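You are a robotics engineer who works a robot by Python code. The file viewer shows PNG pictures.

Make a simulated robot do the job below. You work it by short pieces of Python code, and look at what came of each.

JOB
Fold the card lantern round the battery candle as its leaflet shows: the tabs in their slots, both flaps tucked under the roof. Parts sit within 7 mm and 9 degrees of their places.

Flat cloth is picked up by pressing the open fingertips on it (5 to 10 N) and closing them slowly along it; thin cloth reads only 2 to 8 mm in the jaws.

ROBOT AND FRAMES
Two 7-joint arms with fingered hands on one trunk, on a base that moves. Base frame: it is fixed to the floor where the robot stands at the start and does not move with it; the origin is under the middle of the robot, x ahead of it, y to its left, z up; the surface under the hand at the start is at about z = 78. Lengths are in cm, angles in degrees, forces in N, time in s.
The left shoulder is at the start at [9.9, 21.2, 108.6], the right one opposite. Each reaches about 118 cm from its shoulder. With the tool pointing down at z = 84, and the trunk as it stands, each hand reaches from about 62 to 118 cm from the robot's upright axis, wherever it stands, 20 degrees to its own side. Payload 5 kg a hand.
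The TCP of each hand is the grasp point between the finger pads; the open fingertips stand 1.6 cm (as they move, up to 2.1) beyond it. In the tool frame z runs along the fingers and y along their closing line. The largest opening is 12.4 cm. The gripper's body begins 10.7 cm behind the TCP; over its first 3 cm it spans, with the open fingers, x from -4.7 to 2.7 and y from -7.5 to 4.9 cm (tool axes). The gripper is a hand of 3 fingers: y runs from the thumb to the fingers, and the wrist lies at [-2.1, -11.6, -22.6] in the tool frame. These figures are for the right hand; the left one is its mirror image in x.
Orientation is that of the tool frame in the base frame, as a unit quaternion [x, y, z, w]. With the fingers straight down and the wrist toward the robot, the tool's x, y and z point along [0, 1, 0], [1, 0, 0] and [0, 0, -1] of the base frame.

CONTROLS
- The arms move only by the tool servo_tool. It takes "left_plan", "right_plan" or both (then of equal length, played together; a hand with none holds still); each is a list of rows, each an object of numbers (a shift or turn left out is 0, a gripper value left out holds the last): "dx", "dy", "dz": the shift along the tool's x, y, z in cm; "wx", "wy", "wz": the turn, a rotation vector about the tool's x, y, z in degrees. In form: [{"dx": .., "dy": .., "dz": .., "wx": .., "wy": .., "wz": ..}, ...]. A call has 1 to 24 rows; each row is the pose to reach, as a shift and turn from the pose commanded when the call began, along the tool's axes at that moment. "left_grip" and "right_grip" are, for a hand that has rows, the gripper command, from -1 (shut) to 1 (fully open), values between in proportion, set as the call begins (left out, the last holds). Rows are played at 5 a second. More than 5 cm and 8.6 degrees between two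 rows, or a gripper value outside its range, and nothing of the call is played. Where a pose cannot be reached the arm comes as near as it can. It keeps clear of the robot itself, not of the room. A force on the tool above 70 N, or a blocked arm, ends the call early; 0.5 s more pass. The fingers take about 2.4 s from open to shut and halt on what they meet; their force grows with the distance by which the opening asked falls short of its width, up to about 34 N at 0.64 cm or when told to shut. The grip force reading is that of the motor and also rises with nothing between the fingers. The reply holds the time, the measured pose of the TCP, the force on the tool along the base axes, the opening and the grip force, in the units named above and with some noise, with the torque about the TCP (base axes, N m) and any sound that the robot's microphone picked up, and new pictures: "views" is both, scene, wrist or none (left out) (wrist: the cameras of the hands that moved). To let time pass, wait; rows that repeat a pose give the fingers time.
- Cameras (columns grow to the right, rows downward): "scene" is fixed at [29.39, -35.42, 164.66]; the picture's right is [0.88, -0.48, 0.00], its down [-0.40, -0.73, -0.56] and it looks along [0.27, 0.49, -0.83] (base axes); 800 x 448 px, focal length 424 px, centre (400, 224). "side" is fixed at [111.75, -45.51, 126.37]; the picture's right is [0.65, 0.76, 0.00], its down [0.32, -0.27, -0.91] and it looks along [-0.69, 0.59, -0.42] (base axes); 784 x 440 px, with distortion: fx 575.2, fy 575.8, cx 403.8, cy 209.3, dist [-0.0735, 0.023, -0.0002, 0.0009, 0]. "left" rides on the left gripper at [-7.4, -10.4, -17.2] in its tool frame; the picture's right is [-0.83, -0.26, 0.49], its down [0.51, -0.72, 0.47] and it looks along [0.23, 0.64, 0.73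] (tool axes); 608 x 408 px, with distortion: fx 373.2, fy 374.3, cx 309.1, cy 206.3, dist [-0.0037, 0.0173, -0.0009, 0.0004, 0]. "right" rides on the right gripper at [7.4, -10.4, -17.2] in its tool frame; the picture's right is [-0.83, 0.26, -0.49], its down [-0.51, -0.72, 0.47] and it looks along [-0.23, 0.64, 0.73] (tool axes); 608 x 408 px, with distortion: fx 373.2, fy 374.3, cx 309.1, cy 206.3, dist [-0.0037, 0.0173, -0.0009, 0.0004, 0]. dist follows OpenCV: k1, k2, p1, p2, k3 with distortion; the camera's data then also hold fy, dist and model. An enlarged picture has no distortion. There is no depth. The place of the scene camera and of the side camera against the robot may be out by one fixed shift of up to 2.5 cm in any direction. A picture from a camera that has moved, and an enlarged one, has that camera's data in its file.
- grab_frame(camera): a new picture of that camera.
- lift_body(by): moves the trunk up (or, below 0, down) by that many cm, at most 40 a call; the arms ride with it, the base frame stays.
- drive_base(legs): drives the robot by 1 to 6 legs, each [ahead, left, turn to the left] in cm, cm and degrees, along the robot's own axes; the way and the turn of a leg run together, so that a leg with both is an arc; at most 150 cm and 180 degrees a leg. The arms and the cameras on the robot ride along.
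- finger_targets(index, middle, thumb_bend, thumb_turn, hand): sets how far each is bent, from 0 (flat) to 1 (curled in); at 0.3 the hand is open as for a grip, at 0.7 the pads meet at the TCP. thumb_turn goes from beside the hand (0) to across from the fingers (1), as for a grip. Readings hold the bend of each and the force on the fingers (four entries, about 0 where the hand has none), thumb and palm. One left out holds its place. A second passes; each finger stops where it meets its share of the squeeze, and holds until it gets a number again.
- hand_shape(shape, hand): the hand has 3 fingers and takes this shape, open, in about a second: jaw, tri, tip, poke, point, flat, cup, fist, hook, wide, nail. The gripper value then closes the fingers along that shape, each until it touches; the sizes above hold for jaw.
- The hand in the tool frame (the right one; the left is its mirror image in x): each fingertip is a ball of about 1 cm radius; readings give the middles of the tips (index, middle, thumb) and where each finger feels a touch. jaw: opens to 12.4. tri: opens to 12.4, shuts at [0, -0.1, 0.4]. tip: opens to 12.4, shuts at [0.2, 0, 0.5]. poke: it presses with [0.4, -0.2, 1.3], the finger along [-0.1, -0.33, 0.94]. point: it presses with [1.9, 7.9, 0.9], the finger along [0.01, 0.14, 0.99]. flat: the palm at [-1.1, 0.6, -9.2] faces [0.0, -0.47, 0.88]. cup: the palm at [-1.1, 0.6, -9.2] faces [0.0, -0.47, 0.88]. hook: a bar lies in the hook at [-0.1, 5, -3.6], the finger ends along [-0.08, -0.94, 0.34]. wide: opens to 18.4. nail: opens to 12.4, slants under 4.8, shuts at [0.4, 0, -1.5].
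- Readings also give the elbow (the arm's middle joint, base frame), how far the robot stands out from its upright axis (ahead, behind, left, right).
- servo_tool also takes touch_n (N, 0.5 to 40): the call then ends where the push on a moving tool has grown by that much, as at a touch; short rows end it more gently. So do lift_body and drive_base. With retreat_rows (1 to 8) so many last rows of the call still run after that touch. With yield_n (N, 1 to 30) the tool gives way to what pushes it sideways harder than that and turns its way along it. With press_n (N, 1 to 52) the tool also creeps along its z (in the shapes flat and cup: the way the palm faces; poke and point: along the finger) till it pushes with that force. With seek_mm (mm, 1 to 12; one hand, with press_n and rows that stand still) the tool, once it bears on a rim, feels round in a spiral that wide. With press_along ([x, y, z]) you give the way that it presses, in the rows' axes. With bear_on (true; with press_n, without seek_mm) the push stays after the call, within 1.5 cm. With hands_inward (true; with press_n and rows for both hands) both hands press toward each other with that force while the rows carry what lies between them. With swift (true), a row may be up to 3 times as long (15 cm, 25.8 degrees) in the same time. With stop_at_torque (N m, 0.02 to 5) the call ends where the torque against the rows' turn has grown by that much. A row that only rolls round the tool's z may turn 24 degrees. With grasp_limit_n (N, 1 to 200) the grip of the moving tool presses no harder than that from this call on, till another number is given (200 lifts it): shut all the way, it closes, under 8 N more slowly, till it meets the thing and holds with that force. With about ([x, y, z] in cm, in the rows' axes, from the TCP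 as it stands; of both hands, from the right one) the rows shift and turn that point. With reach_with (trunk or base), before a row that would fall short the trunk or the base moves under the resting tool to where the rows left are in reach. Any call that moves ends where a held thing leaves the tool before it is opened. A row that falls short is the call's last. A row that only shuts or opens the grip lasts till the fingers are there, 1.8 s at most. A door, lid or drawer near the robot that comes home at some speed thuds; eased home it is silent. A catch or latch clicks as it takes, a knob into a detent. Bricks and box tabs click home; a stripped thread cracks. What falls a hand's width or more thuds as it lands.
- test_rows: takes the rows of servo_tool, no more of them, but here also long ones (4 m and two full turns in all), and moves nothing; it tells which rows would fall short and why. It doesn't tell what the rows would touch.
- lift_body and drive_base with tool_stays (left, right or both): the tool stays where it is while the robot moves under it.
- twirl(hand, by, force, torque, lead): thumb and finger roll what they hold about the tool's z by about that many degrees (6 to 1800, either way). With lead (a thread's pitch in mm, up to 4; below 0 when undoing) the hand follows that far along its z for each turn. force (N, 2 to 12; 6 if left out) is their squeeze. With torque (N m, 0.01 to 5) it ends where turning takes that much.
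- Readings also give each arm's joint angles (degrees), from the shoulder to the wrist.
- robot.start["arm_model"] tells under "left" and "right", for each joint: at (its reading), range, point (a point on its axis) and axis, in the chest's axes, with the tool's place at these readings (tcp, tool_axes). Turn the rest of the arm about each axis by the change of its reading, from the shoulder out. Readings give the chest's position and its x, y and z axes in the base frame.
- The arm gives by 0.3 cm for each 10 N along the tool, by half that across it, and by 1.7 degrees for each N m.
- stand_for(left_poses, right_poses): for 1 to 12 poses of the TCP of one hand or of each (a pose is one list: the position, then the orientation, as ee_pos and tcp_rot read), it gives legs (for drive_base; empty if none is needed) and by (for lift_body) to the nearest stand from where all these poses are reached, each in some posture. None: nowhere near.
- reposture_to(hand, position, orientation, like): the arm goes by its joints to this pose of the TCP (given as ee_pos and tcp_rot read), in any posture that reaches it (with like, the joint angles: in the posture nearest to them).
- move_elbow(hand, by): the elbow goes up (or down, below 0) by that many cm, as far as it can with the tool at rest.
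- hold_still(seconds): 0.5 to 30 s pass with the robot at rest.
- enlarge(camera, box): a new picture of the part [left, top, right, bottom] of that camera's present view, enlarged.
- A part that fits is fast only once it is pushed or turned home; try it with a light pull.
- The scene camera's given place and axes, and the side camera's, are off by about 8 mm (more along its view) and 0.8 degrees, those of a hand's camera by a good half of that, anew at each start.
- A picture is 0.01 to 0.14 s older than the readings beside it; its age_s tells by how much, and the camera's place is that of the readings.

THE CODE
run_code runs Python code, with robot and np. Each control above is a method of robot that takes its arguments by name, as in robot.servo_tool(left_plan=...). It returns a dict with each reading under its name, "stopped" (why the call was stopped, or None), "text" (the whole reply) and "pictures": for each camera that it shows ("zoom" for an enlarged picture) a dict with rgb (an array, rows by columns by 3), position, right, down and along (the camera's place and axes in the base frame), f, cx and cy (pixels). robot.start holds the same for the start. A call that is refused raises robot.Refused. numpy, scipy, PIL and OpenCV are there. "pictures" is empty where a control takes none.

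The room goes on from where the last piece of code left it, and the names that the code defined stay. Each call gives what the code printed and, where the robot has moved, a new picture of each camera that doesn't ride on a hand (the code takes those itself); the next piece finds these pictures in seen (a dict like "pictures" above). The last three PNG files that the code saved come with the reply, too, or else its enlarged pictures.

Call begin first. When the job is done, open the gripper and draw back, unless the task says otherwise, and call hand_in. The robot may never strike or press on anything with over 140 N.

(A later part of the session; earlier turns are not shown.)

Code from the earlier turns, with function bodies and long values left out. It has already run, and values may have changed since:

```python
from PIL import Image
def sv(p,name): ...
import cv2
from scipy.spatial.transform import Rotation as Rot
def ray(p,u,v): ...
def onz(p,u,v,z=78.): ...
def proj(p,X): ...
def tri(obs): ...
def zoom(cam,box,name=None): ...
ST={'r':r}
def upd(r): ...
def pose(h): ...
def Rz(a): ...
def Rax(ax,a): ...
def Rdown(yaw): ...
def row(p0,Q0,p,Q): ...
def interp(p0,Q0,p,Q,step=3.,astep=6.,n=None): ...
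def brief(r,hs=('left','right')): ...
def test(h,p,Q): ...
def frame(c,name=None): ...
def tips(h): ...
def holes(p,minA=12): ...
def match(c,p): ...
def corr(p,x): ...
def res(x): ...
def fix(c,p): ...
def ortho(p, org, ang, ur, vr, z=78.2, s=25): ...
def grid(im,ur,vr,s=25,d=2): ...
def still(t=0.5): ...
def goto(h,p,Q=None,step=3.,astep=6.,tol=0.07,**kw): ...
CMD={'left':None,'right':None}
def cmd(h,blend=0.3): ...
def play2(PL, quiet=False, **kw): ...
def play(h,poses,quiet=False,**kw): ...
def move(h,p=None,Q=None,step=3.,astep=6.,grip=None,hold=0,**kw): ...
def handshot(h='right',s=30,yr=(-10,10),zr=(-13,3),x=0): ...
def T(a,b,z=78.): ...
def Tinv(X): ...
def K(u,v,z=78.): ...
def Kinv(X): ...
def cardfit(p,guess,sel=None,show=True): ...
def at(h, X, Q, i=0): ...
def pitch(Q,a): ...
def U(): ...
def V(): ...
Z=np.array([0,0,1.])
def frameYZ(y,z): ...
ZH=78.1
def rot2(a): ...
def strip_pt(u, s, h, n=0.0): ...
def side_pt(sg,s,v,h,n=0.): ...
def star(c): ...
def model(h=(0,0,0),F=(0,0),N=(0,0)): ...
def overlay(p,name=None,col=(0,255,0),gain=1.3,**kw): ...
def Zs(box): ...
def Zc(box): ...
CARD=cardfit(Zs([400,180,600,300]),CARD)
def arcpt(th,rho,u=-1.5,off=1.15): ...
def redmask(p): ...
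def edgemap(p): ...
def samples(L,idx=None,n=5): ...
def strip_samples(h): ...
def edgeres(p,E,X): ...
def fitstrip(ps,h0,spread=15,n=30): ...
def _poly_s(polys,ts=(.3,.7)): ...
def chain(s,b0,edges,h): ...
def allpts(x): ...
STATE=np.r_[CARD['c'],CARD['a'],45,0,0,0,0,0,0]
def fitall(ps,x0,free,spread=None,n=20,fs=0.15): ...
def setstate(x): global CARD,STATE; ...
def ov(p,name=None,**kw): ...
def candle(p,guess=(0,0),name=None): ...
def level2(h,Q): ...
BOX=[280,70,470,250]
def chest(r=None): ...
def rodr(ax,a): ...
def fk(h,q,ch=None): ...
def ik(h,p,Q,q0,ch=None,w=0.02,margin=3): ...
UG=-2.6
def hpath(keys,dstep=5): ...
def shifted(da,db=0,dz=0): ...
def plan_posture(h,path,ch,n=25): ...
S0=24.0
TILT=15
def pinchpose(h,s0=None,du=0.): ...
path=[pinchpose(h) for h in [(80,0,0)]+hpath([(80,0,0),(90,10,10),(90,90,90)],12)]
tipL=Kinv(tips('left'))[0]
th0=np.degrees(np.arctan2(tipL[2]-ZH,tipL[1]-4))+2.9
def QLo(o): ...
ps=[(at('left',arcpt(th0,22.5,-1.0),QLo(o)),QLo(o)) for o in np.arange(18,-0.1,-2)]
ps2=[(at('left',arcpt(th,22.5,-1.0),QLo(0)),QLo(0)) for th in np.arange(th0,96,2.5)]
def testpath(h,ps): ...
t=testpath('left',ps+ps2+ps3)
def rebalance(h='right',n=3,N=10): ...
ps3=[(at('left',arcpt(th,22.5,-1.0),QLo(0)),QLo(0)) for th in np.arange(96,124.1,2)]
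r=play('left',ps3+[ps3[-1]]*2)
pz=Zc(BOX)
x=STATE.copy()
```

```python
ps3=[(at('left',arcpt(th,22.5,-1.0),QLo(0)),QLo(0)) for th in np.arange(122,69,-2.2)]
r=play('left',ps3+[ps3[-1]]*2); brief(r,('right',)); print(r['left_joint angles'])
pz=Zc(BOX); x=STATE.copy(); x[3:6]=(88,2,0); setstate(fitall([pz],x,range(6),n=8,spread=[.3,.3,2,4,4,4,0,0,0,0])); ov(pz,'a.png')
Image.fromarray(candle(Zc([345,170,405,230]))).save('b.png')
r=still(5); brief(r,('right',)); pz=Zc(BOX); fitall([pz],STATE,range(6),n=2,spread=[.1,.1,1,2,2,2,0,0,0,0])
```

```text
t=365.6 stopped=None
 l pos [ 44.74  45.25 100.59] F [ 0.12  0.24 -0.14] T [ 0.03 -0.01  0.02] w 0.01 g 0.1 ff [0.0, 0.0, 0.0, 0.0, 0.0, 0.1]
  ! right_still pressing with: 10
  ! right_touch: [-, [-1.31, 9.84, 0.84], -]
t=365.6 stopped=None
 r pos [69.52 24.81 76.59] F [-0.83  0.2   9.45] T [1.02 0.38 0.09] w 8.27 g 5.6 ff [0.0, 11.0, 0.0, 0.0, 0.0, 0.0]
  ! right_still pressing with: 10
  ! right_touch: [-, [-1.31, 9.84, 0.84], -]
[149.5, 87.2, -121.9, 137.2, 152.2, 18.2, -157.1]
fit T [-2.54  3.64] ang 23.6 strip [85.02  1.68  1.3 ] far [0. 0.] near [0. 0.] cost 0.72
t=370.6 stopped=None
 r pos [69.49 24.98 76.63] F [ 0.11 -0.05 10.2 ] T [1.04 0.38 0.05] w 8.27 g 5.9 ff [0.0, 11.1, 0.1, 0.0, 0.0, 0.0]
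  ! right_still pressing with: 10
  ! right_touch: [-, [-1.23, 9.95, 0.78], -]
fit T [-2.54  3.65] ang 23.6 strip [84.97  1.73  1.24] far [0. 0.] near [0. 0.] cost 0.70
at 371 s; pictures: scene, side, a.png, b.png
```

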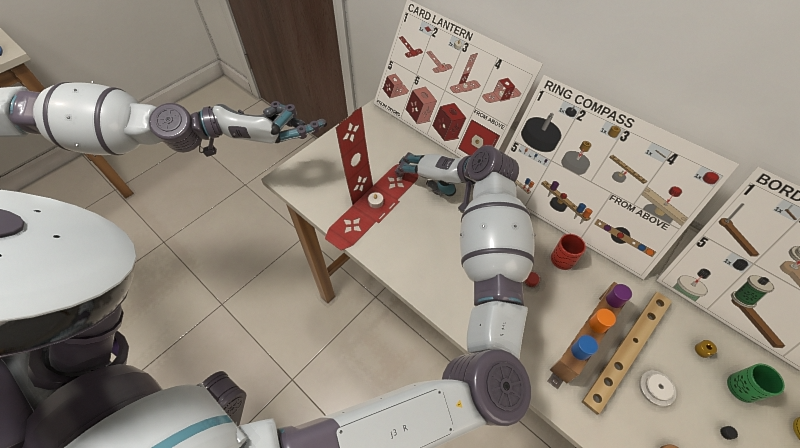

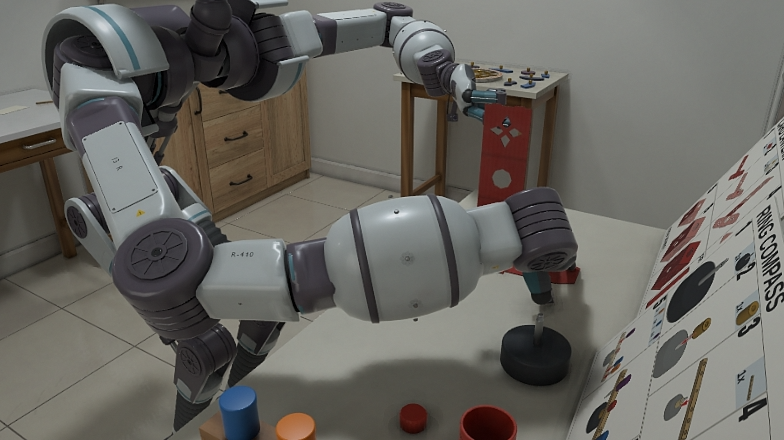

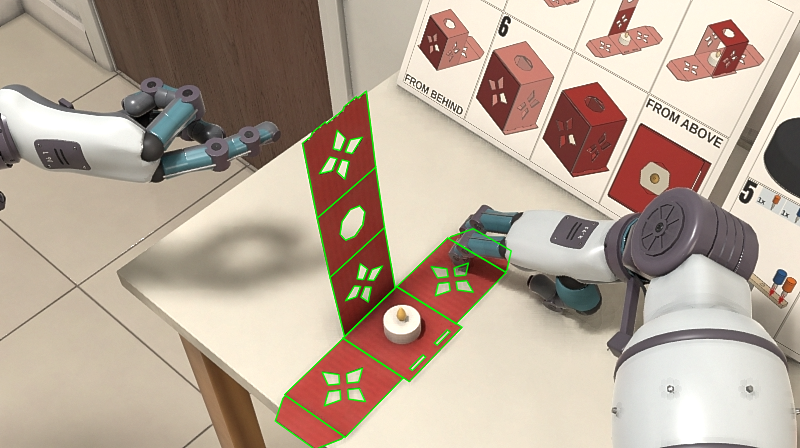

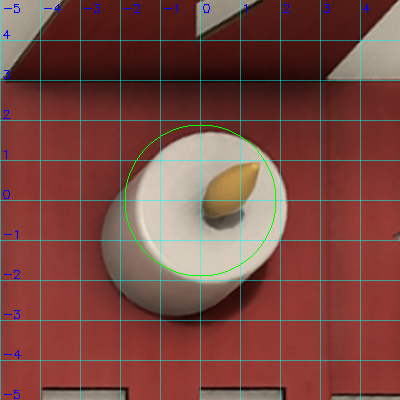

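```python
p,Q=pose('right'); CMD['right']=None
move('right',p+[0,0,1.2],Q,step=0.15,quiet=True)
move('right',p+[0,0,7],Q,step=2,quiet=True)
r=upd(robot.hand_shape(shape='point',hand='right')); r=still(1); print(r['right_fingertips'])
QR=Rax(V(),10)*pitch(Rdown(CARD['a']+88),0)
X=K(7.5,2.4,79.2); pt=at('right',X,QR)
print('wrist',Tinv(pt+QR.apply([-2.1,-11.6,-22.6])),'cam',Kinv(pt+QR.apply([7.4,-10.4,-17.2])))
move('right',pt+[0,0,6]+2*U(),QR,step=1.5,astep=4,quiet=True)
r=upd(robot.move_elbow(hand='right',by=12)); CMD['right']=None; print(r['right_joint angles'],Tinv(np.array(r['right_elbow'])))
move('right',pt+[0,0,1.5],QR,step=1.5,touch_n=4,hold=1)
r=move('right',pt+[0,0,-0.7],QR,step=0.3,touch_n=2)
r=move('right',hold=8,press_n=10,press_along=list(QR.inv().apply([0,0,-1])),bear_on=True)
print(Kinv(tips('right')),r['right_joint angles'],Tinv(np.array(r['right_elbow'])))
p,Q=pose('left'); move('left',p-6*U()+6*V(),Q,quiet=True)
pz=Zc(BOX); setstate(fitall([pz],STATE,range(6),n=3,spread=[.3,.3,2,2,2,2,0,0,0,0])); ov(pz,'a.png'); ov(fix('right',frame('right')),'b.png')
```

```text
[[1.98, 7.66, -0.09], [-1.43, -0.92, -6.87], [2.34, 3.7, -3.16]]
wrist [ 13.46 -12.19 100.78] cam [  4.52 -15.46  97.1 ]
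[130.9, 21.3, -101.0, 64.4, 132.9, -69.1, -55.3] [-19.41 -38.41 111.14]
t=382.2 stopped=None
 r pos [64.48 25.44 80.28] F [-0.1 -0.5  0. ] T [ 0.01  0.   -0.01] w 11.90 g 0.1 ff [0.0, 0.0, 0.1, 0.0, 0.0, 0.0]
t=384.4 stopped=stopped in row 8 (right hand): the force on the tool changed by as much as was asked; the commanded pose now lies on the row's line, as far along as the tool got
 r pos [64.88 25.58 78.7 ] F [-0.1 -0.3  2.1] T [0.12 0.04 0.  ] w 0.00 g 0.0 ff [1.7, 0.0, 0.0, 0.0, 0.0, 0.1]
  ! right_touch: [[1.68, 7.7, 0.93], -, -]
  ! stopped in row 8 (right hand): the force on the tool changed by as much as was asked; the commanded pose now lies on the row's line, as far along as the tool got
t=386.3 stopped=None
 r pos [64.88 25.68 78.46] F [ 1.24 -1.75  7.23] T [0.68 0.43 0.  ] w 0.00 g 0.0 ff [9.5, 0.0, 0.1, 0.0, 0.0, 0.0]
  ! right_still pressing with: 10
  ! right_touch: [[1.56, 8.24, 0.71], -, -]
[[ 7.83  2.56 78.98]
 [11.91 -6.39 84.95]
 [ 7.72 -1.56 82.06]] [126.9, 24.0, -101.3, 68.6, 132.7, -63.8, -57.2] [-20.01 -40.61 107.61]
fit T [-2.39  3.67] ang 22.9 strip [84.36  1.87  1.19] far [0. 0.] near [0. 0.] cost 1.24
at 387 s; pictures: scene, side, a.png, b.png
```

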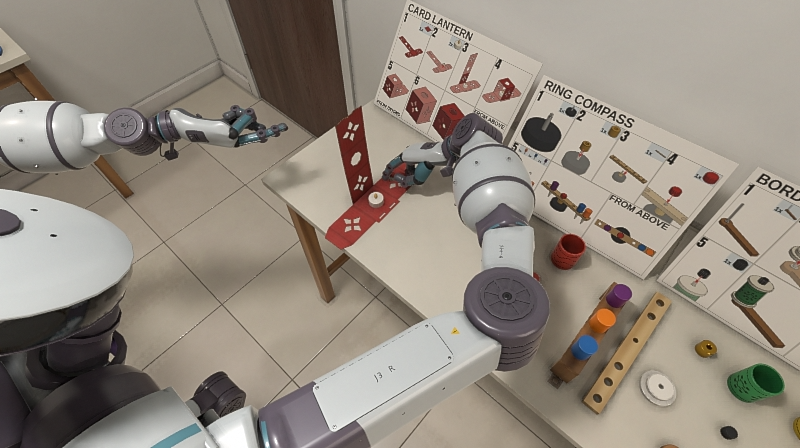

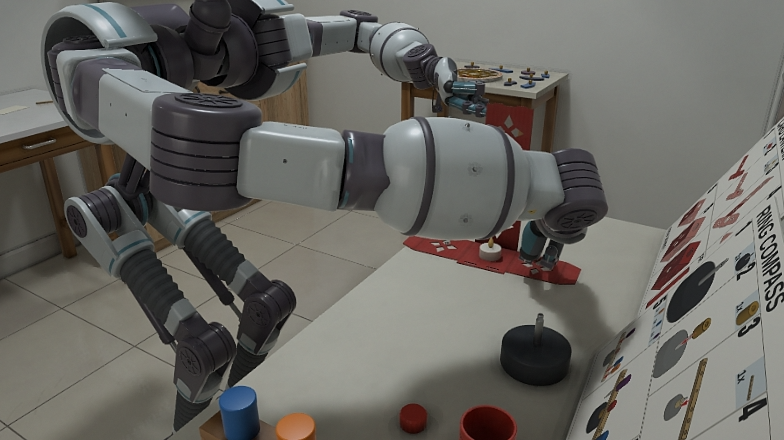

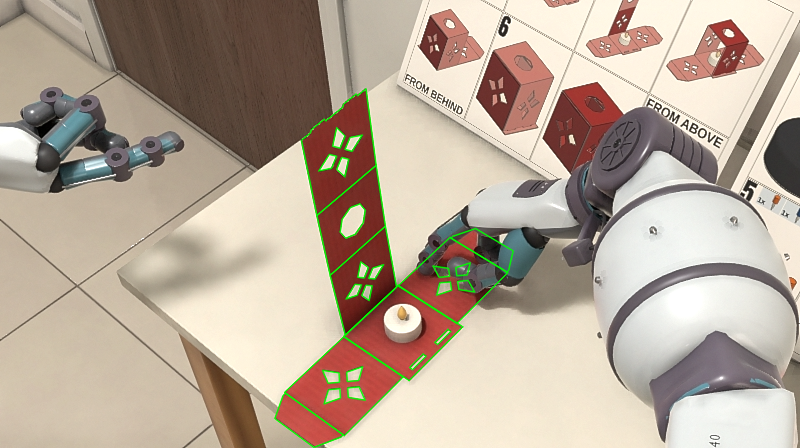

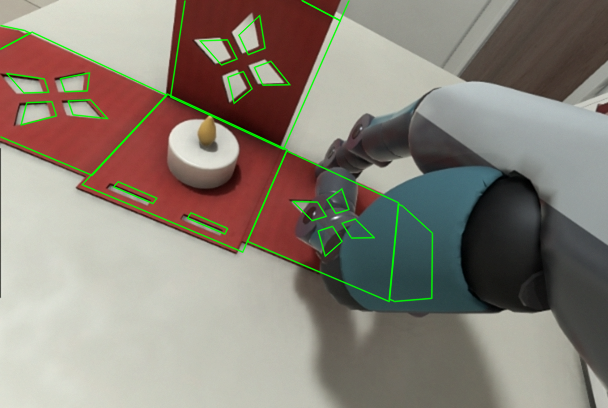

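```python
move('left',K(0,40,104),quiet=True)
upd(robot.hand_shape(shape='jaw',hand='left'))
H0=STATE[3:6].copy()
roll=[(K(0,40,104),pinchpose((phi,0,0))[1]) for phi in np.linspace(270,H0.sum(),31)]
pg,Qg=pinchpose(H0)
pre=pg-5.0*U()
way=interp(K(0,40,104),Qg,K(-8,16,97),Qg)+interp(K(-8,16,97),Qg,pre,Qg)
fold=[pinchpose(h) for h in hpath([H0,(90,15,15),(90,90,90)],6)]
print(testpath('left',roll)); print(testpath('left',roll[::4]+[roll[-1]]+way[::2]+[(pre,Qg),(pg,Qg)]))
print(testpath('left',roll[::6]+way[::5]+[(pre,Qg),(pg,Qg)]+fold[::3]+[fold[-1]]))
```

```text
left hand would fall short: row 5, 6, 7, 8, 9, 10, 11, 12, 13, 14, 15, 16, 17, 18, 19, 20, 21, 22, 23, 24 (row 5: joint 1, 5 at its end (1 is at the shoulder); short by 0.1 cm and 5.0 degrees; another posture of the arm reaches the last pose; with reach_with the robot looks for a place from which the rows are in reach)
left hand would fall short: row 3, 4, 5, 6, 7, 8, 9, 13, 14, 15, 16, 17, 18 (row 3: joint 1, 5 at its end (1 is at the shoulder); short by 0.1 cm and 23.0 degrees; another posture of the arm reaches the last pose; with reach_with the robot looks for a place from which the rows are in reach)
left hand would fall short: row 2, 3, 4, 5, 6, 8, 9, 10, 11, 12 (row 2: joint 1, 5 at its end (1 is at the shoulder); short by 0.1 cm and 11.0 degrees; another posture of the arm reaches the last pose; with reach_with the robot looks for a place from which the rows are in reach)
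at 391 s; pictures: scene, side
```

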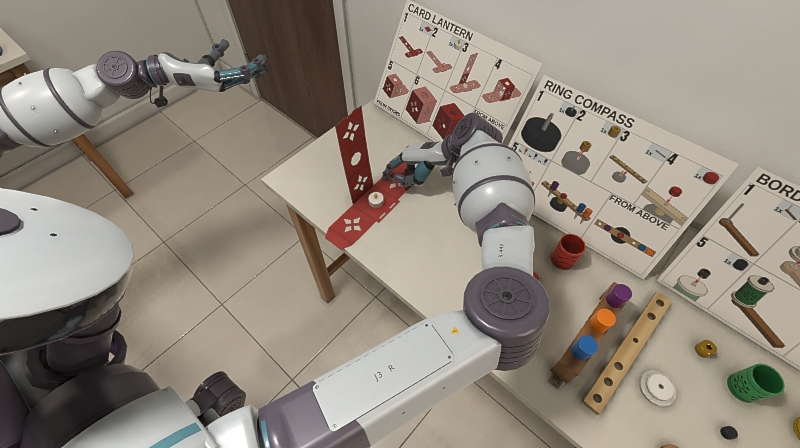

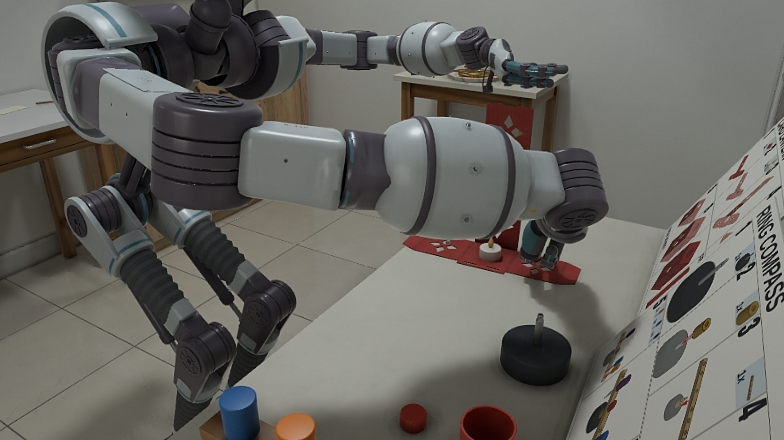

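```python
print(ST['r']['left_joint angles'])
full=[(pre,Qg),(pg,Qg)]+fold[::2]+[fold[-1]]
sols=plan_posture('left',full,chest(),30)
for em,mg,qs in sols[:8]:
    q=qs[0]; es=[]
    for p_,Q_ in way[::-1]+[(K(0,40,104),Qg)]:
        q,e=ik('left',p_,Q_,q); es.append(e)
    print('%.2f %.0f'%(em,mg),qs[0].round(0),qs[-1].round(0),'| far',q.round(0),'%.2f'%max(es),Tinv(fk('left',q)[2][3]))
```

```text
[169.3, 104.7, -129.0, 121.0, 144.5, -15.7, -150.7]
0.04 10 [  61.   19.  -53.  131.  -74. -104.  151.] [ 116.   50. -104.  134.  -14.  -51.   14.] | far [ 46.  54. -11. 133. -35. -82. 169.] 0.02 [-57.56  56.26  80.74]
0.04 10 [  60.   19.  -52.  131.  -75. -103.  150.] [ 115.   51. -103.  134.  -13.  -51.   13.] | far [ 46.  54. -11. 133. -35. -82. 169.] 0.01 [-57.56  56.26  80.74]
0.04 10 [ 57.  16. -49. 131. -77. -99. 149.] [ 112.   51. -100.  134.  -12.  -50.   10.] | far [ 45.  52. -10. 133. -35. -80. 167.] 0.01 [-57.64  55.39  79.54]
0.04 10 [ 56.  15. -48. 131. -77. -97. 149.] [112.  51. -99. 134. -12. -50.  10.] | far [ 45.  51.  -8. 133. -36. -79. 166.] 0.01 [-57.69  54.65  78.59]
0.05 10 [ 54.  13. -46. 131. -78. -94. 148.] [110.  51. -97. 134. -11. -50.   8.] | far [ 44.  47.  -6. 133. -36. -77. 163.] 0.01 [-57.74  52.77  76.38]
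0.05 10 [ 52.  12. -44. 131. -79. -92. 148.] [108.  51. -95. 134. -11. -50.   7.] | far [ 44.  45.  -4. 133. -37. -75. 160.] 0.01 [-57.72  51.19  74.74]
0.05 10 [ 52.  12. -44. 131. -79. -92. 148.] [108.  51. -95. 134. -11. -50.   7.] | far [ 44.  44.  -4. 133. -37. -75. 160.] 0.01 [-57.72  51.16  74.71]
0.04 3 [  68.   24.  -60.  131.  -70. -112.  154.] [ 124.   49. -112.  134.  -16.  -52.   20.] | far [ 46.  54. -11. 133. -35. -82. 169.] 0.03 [-57.56  56.26  80.74]
at 391 s; pictures: none, as the robot has not moved
```

```python
P1=K(-2,48,106)
move('left',P1,quiet=True)
q,e=ik('left',P1,Qg,[44,47,-6,133,-36,-77,163]); print(q,e)
try:
    r=upd(robot.reposture_to(hand='left',position=list(P1),orientation=list(Qg.as_quat()),like=list(q))); brief(r); print(r['left_joint angles'])
except robot.Refused as e: print(e)
CMD['left']=None
way=interp(P1,Qg,K(-8,16,97),Qg)+interp(K(-8,16,97),Qg,pre,Qg)
print(testpath('left',way+[(pg,Qg)]))
print(testpath('left',way[::4]+[(pre,Qg),(pg,Qg)]+fold[::2]+[fold[-1]]))
```

```text
[ 33.73  51.52   9.49 132.25 -28.39 -69.98 164.25] 0.04024429186370473
it found no way there; nothing moved
left hand would fall short: row 8, 9, 10, 11, 12, 13, 14, 15, 16, 17 (row 8: joint 6, 7 at its end (1 is at the shoulder); short by 1.7 cm and 0.0 degrees; another posture of the arm reaches the last pose; with reach_with the robot looks for a place from which the rows are in reach)
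left hand would fall short: row 3, 4, 5, 6, 7 (row 3: joint 6, 7 at its end (1 is at the shoulder); short by 4.5 cm and 0.0 degrees; another posture of the arm reaches the last pose; with reach_with the robot looks for a place from which the rows are in reach)
at 394 s; pictures: scene, side
```

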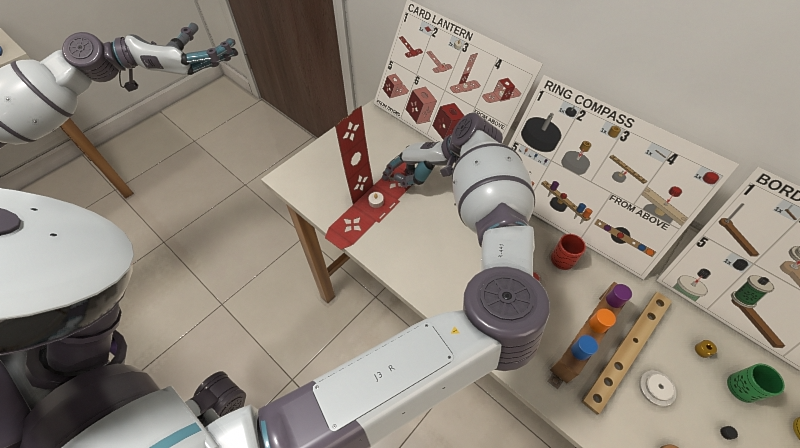

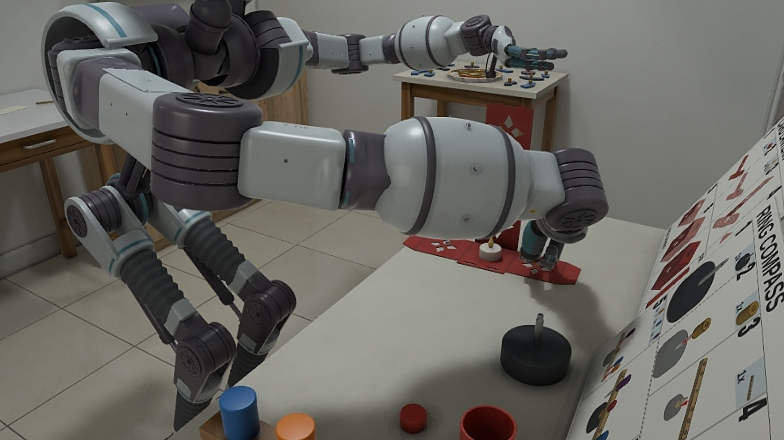

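```python
j=np.array(ST['r']['left_joint angles']); print(j)
# go backward from the wanted posture to the present orientation
q=np.array([33.7,51.5,9.5,132,-28,-70,164.]); chainq=[]
for phi in np.linspace(H0.sum(),270,16):
    Q_=pinchpose((phi,0,0))[1]; q,e=ik('left',P1,Q_,q); chainq.append((phi,q)); print(round(phi),q.round(0),'%.2f'%e,Tinv(fk('left',q)[2][3]))
```

```text
[ 166.1  108.9 -120.   114.8  147.9  -27.7 -152.8]
87 [ 34.  51.  10. 132. -28. -70. 164.] 0.00 [-63.43  55.62  78.81]
100 [ 29.  54.  11. 130. -37. -64. 164.] 0.02 [-65.74  57.06  80.67]
112 [ 24.  57.  12. 128. -46. -58. 164.] 0.02 [-67.68  58.26  82.56]
124 [ 19.  59.  15. 126. -55. -52. 165.] 0.02 [-69.27  59.29  84.44]
136 [ 15.  61.  18. 123. -66. -47. 167.] 0.02 [-70.54  60.21  86.38]
148 [ 12.  61.  22. 120. -77. -40. 169.] 0.07 [-71.55  60.25  86.7 ]
160 [ 13.  58.  25. 119. -88. -31. 169.] 0.78 [-72.1   59.37  85.21]
173 [ -2.  69.  32. 118. -92. -39. 169.] 1.61 [-72.69  63.18  94.4 ]
185 [-30.  77.  53. 116. -96. -45. 169.] 1.81 [-72.2   65.04 102.97]
197 [ -63.   78.   83.  114. -102.  -47.  169.] 1.62 [-71.75  65.39 108.83]
209 [ -63.   77.   86.  113. -113.  -42.  169.] 1.90 [-72.59  65.27 109.14]
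221 [ -63.   76.   88.  113. -123.  -36.  169.] 2.46 [-73.28  65.15 109.41]
233 [ -63.   76.   91.  114. -133.  -31.  169.] 3.27 [-73.85  65.05 109.65]
246 [ -63.   75.   92.  115. -143.  -27.  169.] 4.32 [-74.33  64.96 109.85]
258 [ -63.   75.   94.  116. -154.  -23.  169.] 5.61 [-74.74  64.87 109.99]
270 [ -63.   74.   94.  118. -161.  -18.  168.] 7.32 [-75.19  64.78 110.12]
at 394 s; pictures: none, as the robot has not moved
```

```python
Qe=pinchpose((90,90,90))[1]
for v in (44,38,32,26):
    q,e=ik('left',K(-2,v,104),Qe,j); print(v,q.round(0),e)
P2=K(-2,34,104)
move('left',P2,Qe,hold=1); j=np.array(ST['r']['left_joint angles']); print(j)
like=j.copy(); like[4]-=180; like[5]*=-1; like[6]+=180
try:
    r=upd(robot.reposture_to(hand='left',position=list(P2),orientation=list(Qe.as_quat()),like=list(like))); brief(r); print(r['left_joint angles'])
except robot.Refused as e: print(e)
CMD['left']=None
```

```text
44 [ 156.  104. -110.  117.  130.  -31. -123.] 0.12156495417819395
38 [ 155.  101. -110.  123.  120.  -25. -111.] 0.22453091249991952
32 [ 159.   98. -115.  128.  103.  -21.  -92.] 0.4123073688373629
26 [ 167.   93. -124.  132.   81.  -19.  -68.] 0.6847109162259529
t=397.6 stopped=None
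 l pos [ 39.24  57.73 104.16] F [-0.4  0.8 -0.1] T [0.02 0.02 0.  ] w 11.74 g 0.0 ff [0.0, 0.0, 0.0, 0.0, 0.0, 0.1]
  ! right_still pressing with: 10
  ! right_touch: [[1.47, 8.32, 0.69], -, -]
[137.8  98.5 -95.3 126.9 109.7 -18.2 -98.6]
t=403.2 stopped=None
 l pos [ 39.37  57.26 104.02] F [-0.4  0.   0. ] T [ 0.01  0.   -0.01] w 11.74 g 0.0 ff [0.1, 0.0, 0.1, 0.0, 0.1, 0.0]
 r pos [64.85 25.58 78.42] F [ 2.3 -1.8  9.7] T [ 0.72  0.43 -0.1 ] w 11.90 g 0.1 ff [9.7, 0.1, 0.0, 0.0, 0.0, 0.0]
  ! right_still pressing with: 10
  ! right_touch: [[1.48, 8.44, 0.7], -, -]
[131.1, 98.3, -88.0, 126.9, -67.4, 18.3, 79.7]
at 403 s; pictures: scene, side
```

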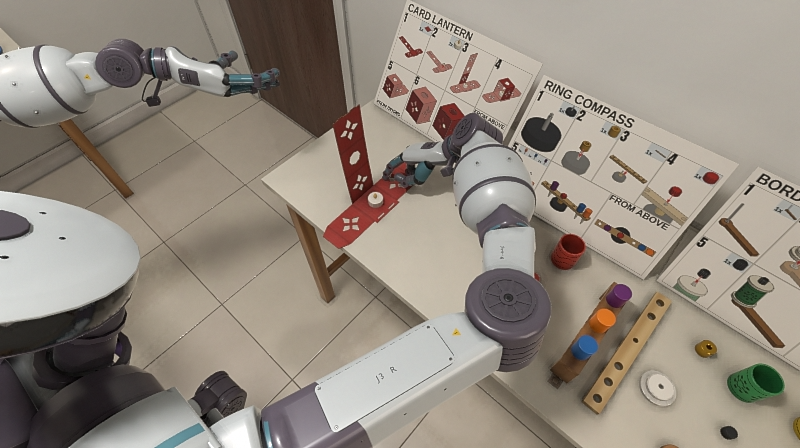

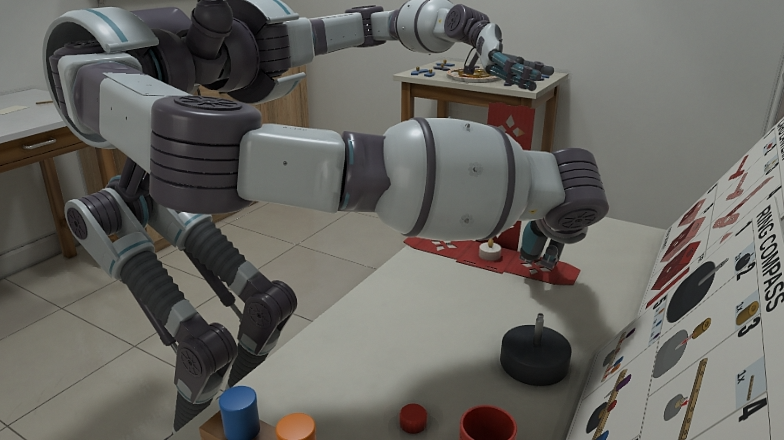

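```python
pz=Zc(BOX); setstate(fitall([pz],STATE,range(6),n=3,spread=[.3,.3,2,2,2,2,0,0,0,0]))
H0=STATE[3:6].copy(); pg,Qg=pinchpose(H0); pre=pg-4.6*U(); Qe=pinchpose((90,90,90))[1]
fold=[pinchpose(h) for h in hpath([H0,(90,15,15),(90,90,90)],6)]
p0,Q0=cmd('left')
A=K(-8,16,88); B=K(-8,0,86)
w1=interp(p0,Q0,K(-4,24,90),Qe)+interp(K(-4,24,90),Qe,A,Qe)+interp(A,Qe,B,Qe)
n=31; w2=[(B+(pre-B)*min(1,(k/(n-1))**1.5),pinchpose((phi,0,0))[1]) for k,phi in enumerate(np.linspace(270,H0.sum(),n))]
print(testpath('left',w1)); print(testpath('left',w1[::3]+w2[::2]+[(pg,Qg)]))
print(testpath('left',w1[::5]+w2[::5]+[(pre,Qg),(pg,Qg)]+fold[::3]+[fold[-1]]))
q=np.array(ST['r']['left_joint angles'])
for k,(p_,Q_) in enumerate(w1+w2):
    q,e=ik('left',p_,Q_,q)
    if k%4==0: print(k,q.round(0),'%.2f'%e)
```

```text
fit T [-2.51  3.82] ang 21.1 strip [83.16  1.71  1.17] far [0. 0.] near [0. 0.] cost 1.22
every row is in reach
left hand would fall short: row 17, 18, 19, 20, 21, 22, 23 (row 17: joint 1, 6 at its end (1 is at the shoulder); short by 0.4 cm and 6.0 degrees; another posture of the arm reaches the last pose; with reach_with the robot looks for a place from which the rows are in reach)
left hand would fall short: row 9, 11, 12, 13 (row 9: the arm would meet the robot's body; short by 2.0 cm and 23.0 degrees; another posture of the arm reaches the last pose; with reach_with the robot looks for a place from which the rows are in reach)
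0 [129.  98. -89. 129. -72.  15.  83.] 0.05
4 [ 132.   93. -106.  133. -126.    6.  129.] 0.57
8 [ 117.   88.  -94.  139. -161.   15.  163.] 2.51
12 [  57.   64.  -35.  141. -161.   32.  146.] 2.02
16 [  54.   42.  -33.  141. -161.   48.  130.] 1.70
20 [  40.   35.  -21.  141. -161.   30.  137.] 0.01
24 [  32.   27.  -16.  137. -157.   12.  143.] 0.01
28 [  27.   17.  -13.  134. -151.   -2.  148.] 0.00
32 [  25.    6.  -13.  131. -145.  -12.  154.] 0.00
36 [  24.   -7.  -13.  130. -138.  -18.  158.] 0.00
40 [  24.  -20.  -13.  130. -125.  -22.  157.] 0.04
44 [ 28. -20. -21. 132. -98. -40. 144.] 0.01
at 406 s; pictures: scene, side, 373_zoom.png
```

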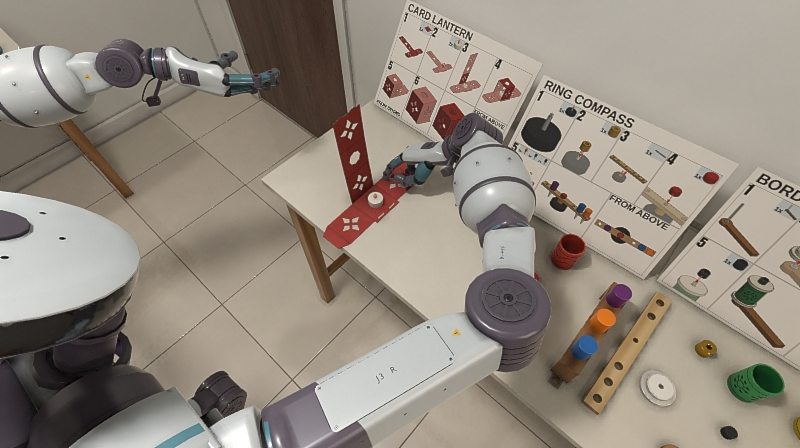

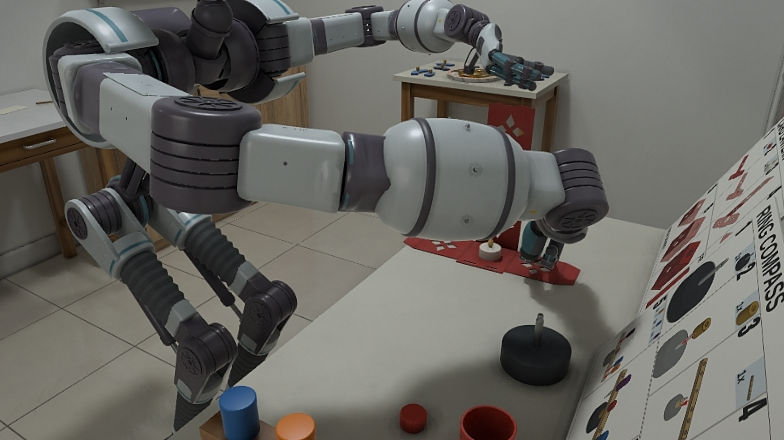

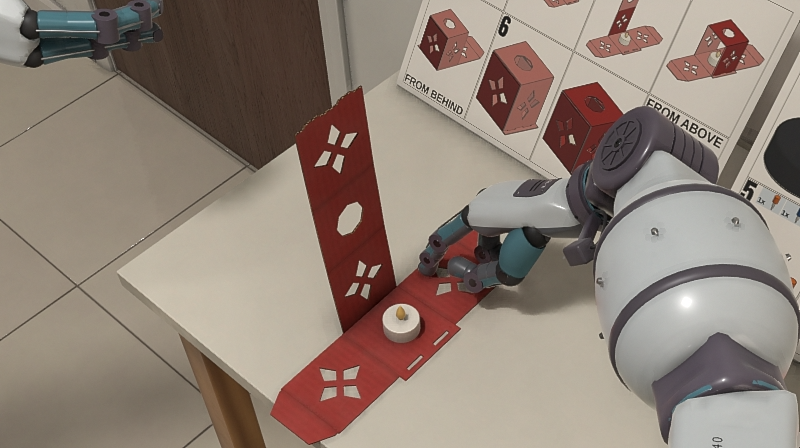

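```python
p,Q=pose('right'); CMD['right']=None
move('right',p+[0,0,1.2],Q,step=0.15,quiet=True)
move('right',p+[0,0,5]+2*U(),Q,step=2,quiet=True)
r=upd(robot.drive_base(legs=[[-7,0,0]],tool_stays='both')); brief(r); CMD={'left':None,'right':None}
print(r['robot x, y, heading'],r['left_joint angles'],r['right_joint angles'],Tinv(np.array(r['right_elbow'])))
pz=Zc(BOX); setstate(fitall([pz],STATE,range(6),n=3,spread=[.3,.3,2,2,2,2,0,0,0,0])); ov(pz,'a.png')
def pinchA(h,s0=27.3,du=0.,tilt=0):
    phi=sum(h); n=rot2(phi+90); nv=V()*n[0]+Z*n[1]
    Q=frameYZ(nv,U())*Rot.from_euler('y',tilt,degrees=True)
    c=strip_pt(UG+du,s0,h)
    return c-Q.apply([0,0,0.4]),Q
H0=STATE[3:6].copy(); pg,Qg=pinchA(H0); pre=pg-4.6*U()
p0,Q0=cmd('left')
w1=interp(p0,Q0,pre+12*V(),Qg)+interp(pre+12*V(),Qg,pre,Qg)
foldA=[pinchA(h) for h in hpath([H0,(90,15,15),(75,45,60),(60,55,92)],6)]
print(testpath('left',w1+[(pg,Qg)])); print(testpath('left',w1[::3]+[(pre,Qg),(pg,Qg)]+foldA[::2]+[foldA[-1]]))
```

```text
t=413.4 stopped=None
 l pos [ 39.4   57.25 103.94] F [-0.8 -0.2  0.1] T [0.01 0.   0.04] w 11.74 g 0.1 ff [0.0, 0.0, 0.0, 0.1, 0.1, 0.0]
 r pos [66.79 26.14 83.19] F [0.  0.3 0.2] T [-0.07 -0.01 -0.01] w 11.90 g 0.0 ff [0.0, 0.1, 0.1, 0.0, 0.1, 0.1]
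[-19.1, -6.22, 19.5] [129.0, 90.1, -86.3, 118.6, -67.4, 18.0, 79.2] [127.9, 12.2, -97.1, 41.9, 133.9, -78.2, -64.7] [-24.56 -30.98 107.56]
fit T [-2.56  3.69] ang 19.7 strip [83.12  1.19  1.69] far [0. 0.] near [0. 0.] cost 0.38
every row is in reach
every row is in reach
at 414 s; pictures: scene, side, a.png
```

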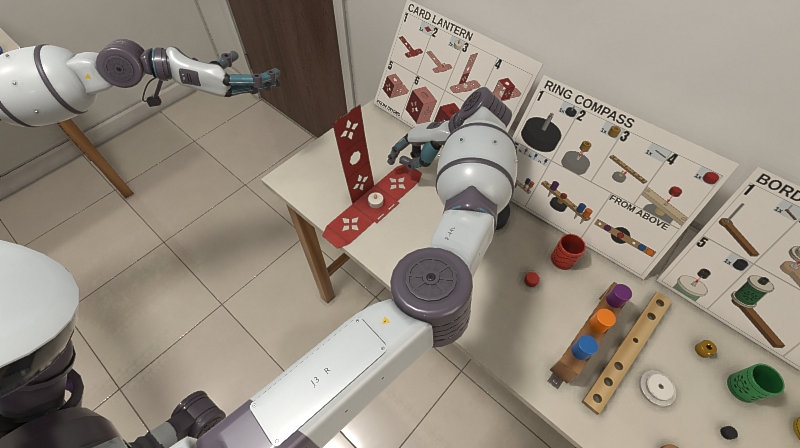

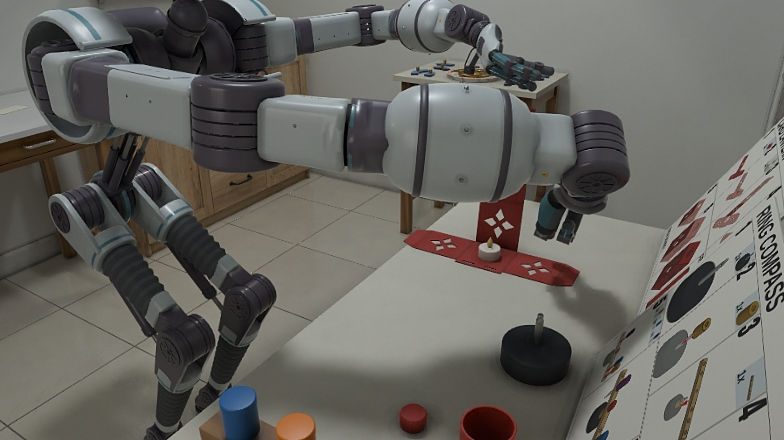

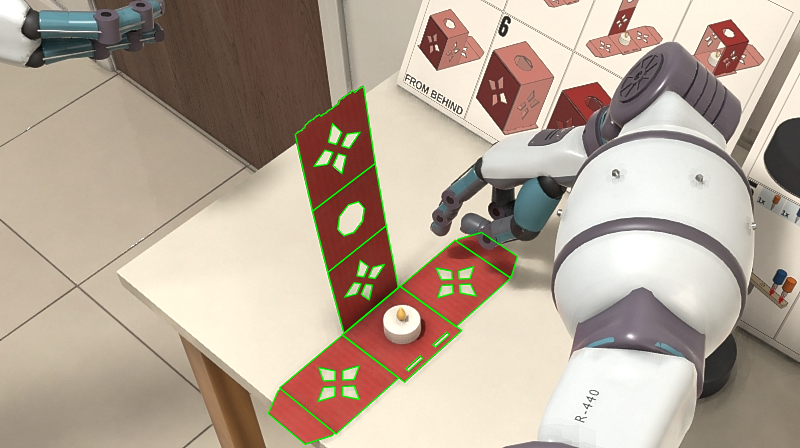

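```python
def hold_right(u=7.5,v=2.4,N=10,yaw=88,roll=10):
    QR=Rax(V(),roll)*Rdown(CARD['a']+yaw); pt=at('right',K(u,v,79.2),QR)
    move('right',pt+[0,0,1.5],QR,step=1.5,astep=4,touch_n=4,hold=2,quiet=True)
    r=move('right',pt+[0,0,-0.7],QR,step=0.3,touch_n=2,quiet=True)
    r=move('right',hold=8,press_n=N,press_along=list(QR.inv().apply([0,0,-1])),bear_on=True)
    print(Kinv(tips('right'))[0]); return r
hold_right()
def drawtips(p,im,hs=('left','right')):
    for h in hs:
        for t in tips(h):
            uv=proj(p,t)[0]; rr=p['f']*1.0/np.dot(t-p['position'],p['along'])
            if np.all(np.abs(uv)<3000) and 0<rr<200: cv2.circle(im,(int(uv[0]),int(uv[1])),int(rr),(0,255,255),1,cv2.LINE_AA)
    return im
def show(p,name): Image.fromarray(drawtips(p,ov(p))).save(name)
pz=Zc(BOX); setstate(fitall([pz],STATE,range(6),n=2,spread=[.3,.3,2,2,2,2,0,0,0,0]))
H0=STATE[3:6].copy(); pg,Qg=pinchA(H0); pre=pg-4.6*U(); p0,Q0=cmd('left')
r=play('left',interp(p0,Q0,pre+12*V(),Qg),left_grip=-0.3)
r=play('left',interp(pre+12*V(),Qg,pre,Qg,step=1.5)+[(pre,Qg)]*3); print(r['left_joint angles'],r['left_fingertips'],Kinv(tips('left')))
show(Zc([290,70,430,190]),'a.png'); show(fix('left',frame('left')),'b.png')
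```

```text
t=422.8 stopped=None
 r pos [64.39 24.91 78.47] F [ 0.86 -1.92  8.01] T [0.76 0.41 0.03] w 0.00 g 0.0 ff [10.5, 0.1, 0.0, 0.0, 0.0, 0.0]
  ! right_still pressing with: 10
  ! right_touch: [[1.44, 8.43, 0.67], -, -]
[ 7.3   2.63 78.99]
fit T [-2.62  3.72] ang 19.9 strip [83.02  1.56  1.11] far [0. 0.] near [0. 0.] cost 1.41
t=429.9 stopped=None
 l pos [ 41.05  41.52 101.35] F [ 0.7 -0.7  0.6] T [0.   0.13 0.08] w 4.33 g 0.1 ff [0.0, 0.1, 0.0, 0.0, 0.1, 0.0]
  ! right_still pressing with: 10
  ! right_touch: [[1.55, 8.06, 0.71], -, -]
t=432.6 stopped=None
 l pos [ 44.6   29.95 101.38] F [-0.05  0.1  -0.29] T [0.01 0.04 0.  ] w 4.33 g 0.1 ff [0.0, 0.1, 0.0, 0.0, 0.1, 0.0]
  ! right_still pressing with: 10
  ! right_touch: [[1.53, 8.15, 0.84], -, -]
[145.5, 65.9, -121.7, 137.8, -30.0, -38.1, 32.2] [[-0.82, 3.1, 0.49], [1.63, 3.09, 0.49], [0.05, -3.31, 0.35]] [[ -7.37   3.06 100.8 ]
 [ -7.38   3.26 103.24]
 [ -7.52   9.52 101.18]]
at 433 s; pictures: scene, side, a.png, b.png
```

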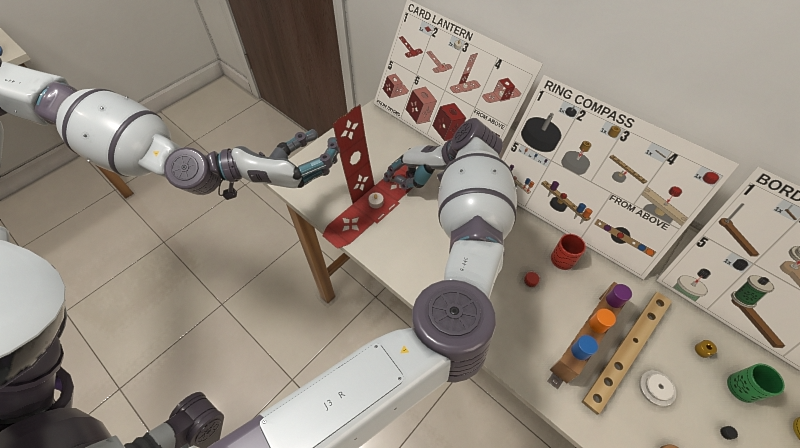

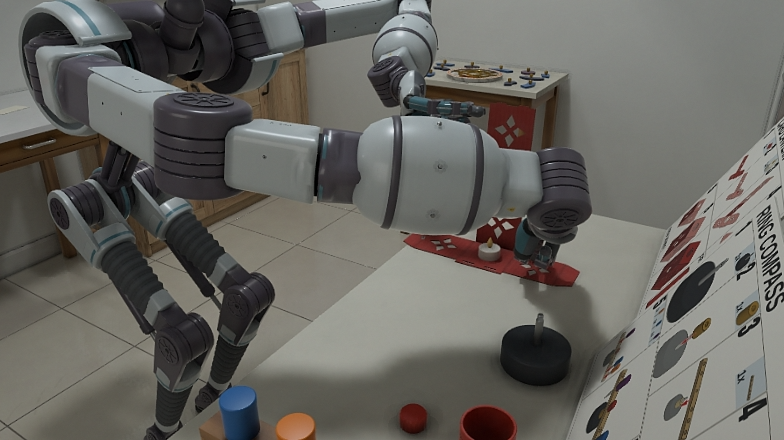

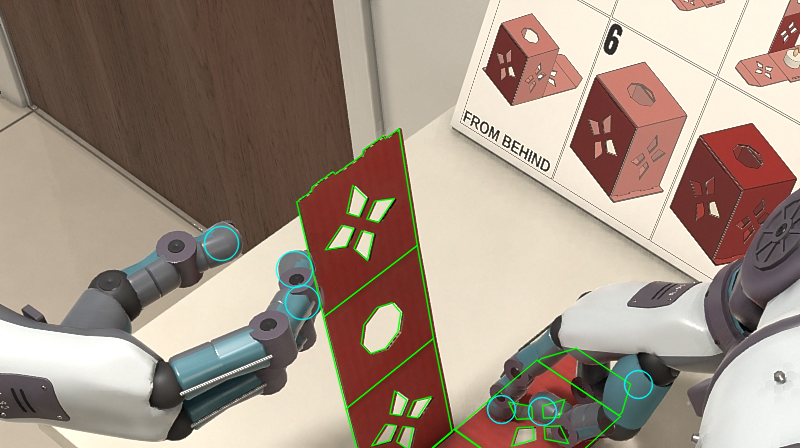

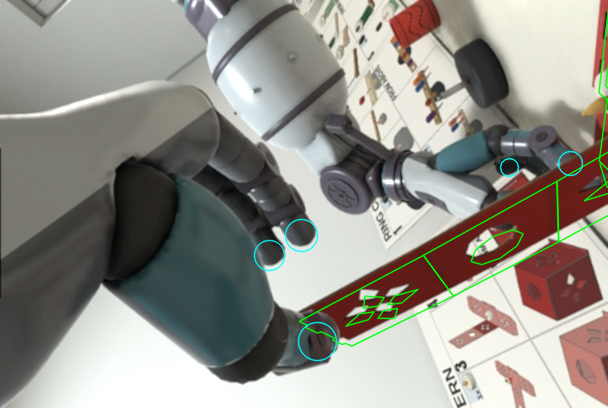

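```python
OFF=-0.45*V()
r=move('left',pg+OFF,Qg,step=0.8,hold=2,touch_n=3)
r=move('left',grip=-0.75,hold=8,grasp_limit_n=14,quiet=True)
show(fix('left',frame('left')),'c.png')
r=move('left',grip=-1,hold=10,grasp_limit_n=14); print(r['left_fingertips'],Kinv(tips('left')))
pz=Zc([290,70,450,230]); setstate(fitall([pz],STATE,range(6),n=3,spread=[.3,.3,2,2,2,2,0,0,0,0])); show(pz,'a.png'); show(fix('left',frame('left')),'b.png')
```

```text
t=435.5 stopped=None
 l pos [ 49.25  31.34 101.25] F [ 0.04 -0.16 -0.27] T [ 0.01 -0.02  0.  ] w 4.33 g 0.0 ff [0.0, 0.0, 0.0, 0.0, 0.0, 0.0]
  ! right_still pressing with: 10
  ! right_touch: [[1.62, 8.31, 0.72], -, -]
t=441.7 stopped=None
 l pos [ 49.27  31.36 101.24] F [0.69 0.3  0.01] T [ 0.01 -0.01 -0.02] w 0.01 g 14.0 ff [8.4, 3.9, 0.1, 0.0, 12.1, 0.0]
  ! left_touch: [[-0.8, 0.17, 0.5], [1.62, 0.02, 0.45], [0.02, -0.17, 0.32]]
  ! right_still pressing with: 10
  ! right_touch: [[1.49, 8.37, 0.77], -, -]
[[-0.88, 0.78, 0.46], [1.57, 0.78, 0.54], [-0.01, -1.01, 0.32]] [[ -2.54   5.1  100.42]
 [ -2.46   5.29 102.86]
 [ -2.68   6.95 101.15]]
fit T [-2.58  3.61] ang 19.5 strip [83.44  1.77 -0.25] far [0. 0.] near [0. 0.] cost 2.29
at 442 s; pictures: scene, side, c.png, a.png, b.png
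```

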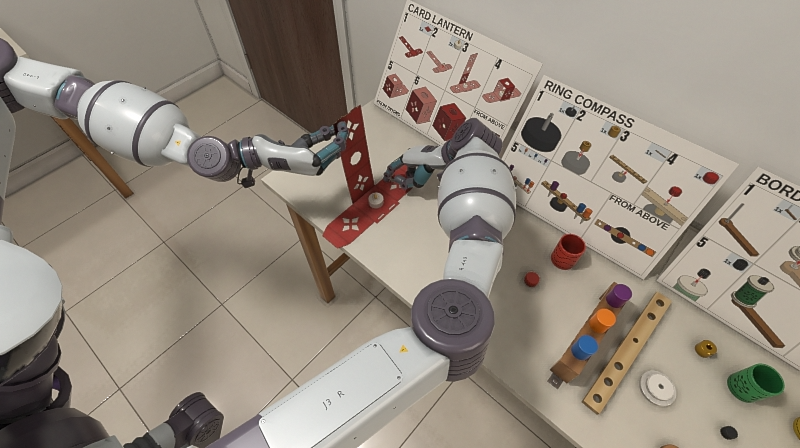

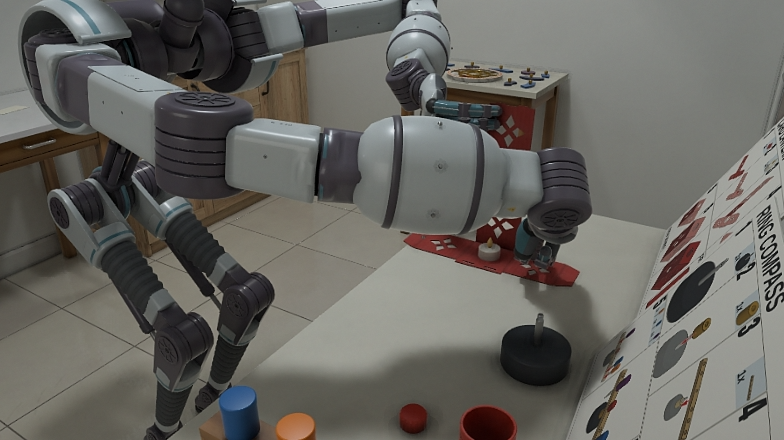

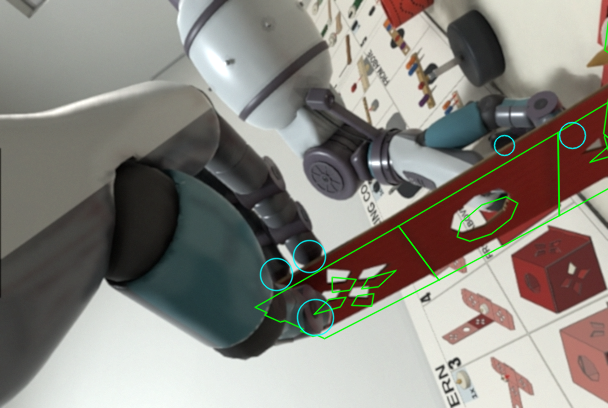

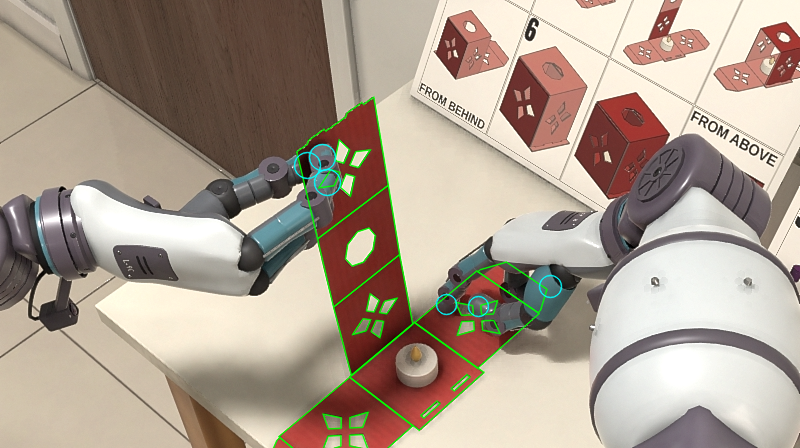

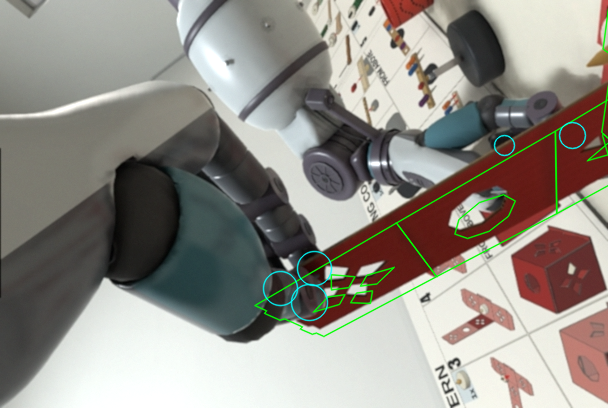

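```python
H0=STATE[3:6].copy(); pA,QA=pinchA(H0); pc,Qc_=cmd('left'); OFF=pc-pA; dQ=QA.inv()*Qc_; print(Kinv(pc)-Kinv(pA),np.degrees(dQ.as_rotvec()))
CARDA=dict(CARD)
def PA(h):
    global CARD
    keep=CARD; CARD=CARDA; p,Q=pinchA(h); CARD=keep
    return p+OFF,Q*dQ
def runA(keys,P=None,d=3,**kw):
    P=P or PA; ps=[P(h) for h in hpath(keys,d)]
    r=play('left',ps+[ps[-1]]*2,**kw); print('   R',r['right_finger forces'][0],r['left_joint angles']); return r
def look(h,a='a.png',b=None,box=[300,90,460,240],n=6):
    pz=Zc(box); x=STATE.copy(); x[3:6]=h; setstate(fitall([pz],x,range(6),n=n,spread=[.2,.2,1.5,4,4,4,0,0,0,0])); show(pz,a)
    if b: show(fix('right',frame('right')),b)
r=runA([H0,(88,22,22)]); look((88,22,22),'a.png','b.png')
```

```text
[-0.1  -0.23 -0.03] [0.39 0.13 0.7 ]
t=445.8 stopped=None
 l pos [52.26 23.02 99.31] F [0.81 0.03 1.07] T [-0.05 -0.03 -0.04] w 0.01 g 13.7 ff [9.1, 3.6, 0.0, 0.1, 13.0, 0.0]
  ! left_touch: [[-0.75, 0.09, 0.49], [1.5, -0.02, 0.32], [0.0, -0.21, 0.26]]
  ! right_still pressing with: 10
  ! right_touch: [[1.6, 8.32, 0.74], -, -]
   R 10.4 [152.3, 42.7, -120.3, 130.4, 21.2, -48.3, -28.9]
fit T [-2.53  3.63] ang 19.9 strip [82.26 41.52  0.6 ] far [0. 0.] near [0. 0.] cost 4.38
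at 446 s; pictures: scene, side, a.png, b.png
```

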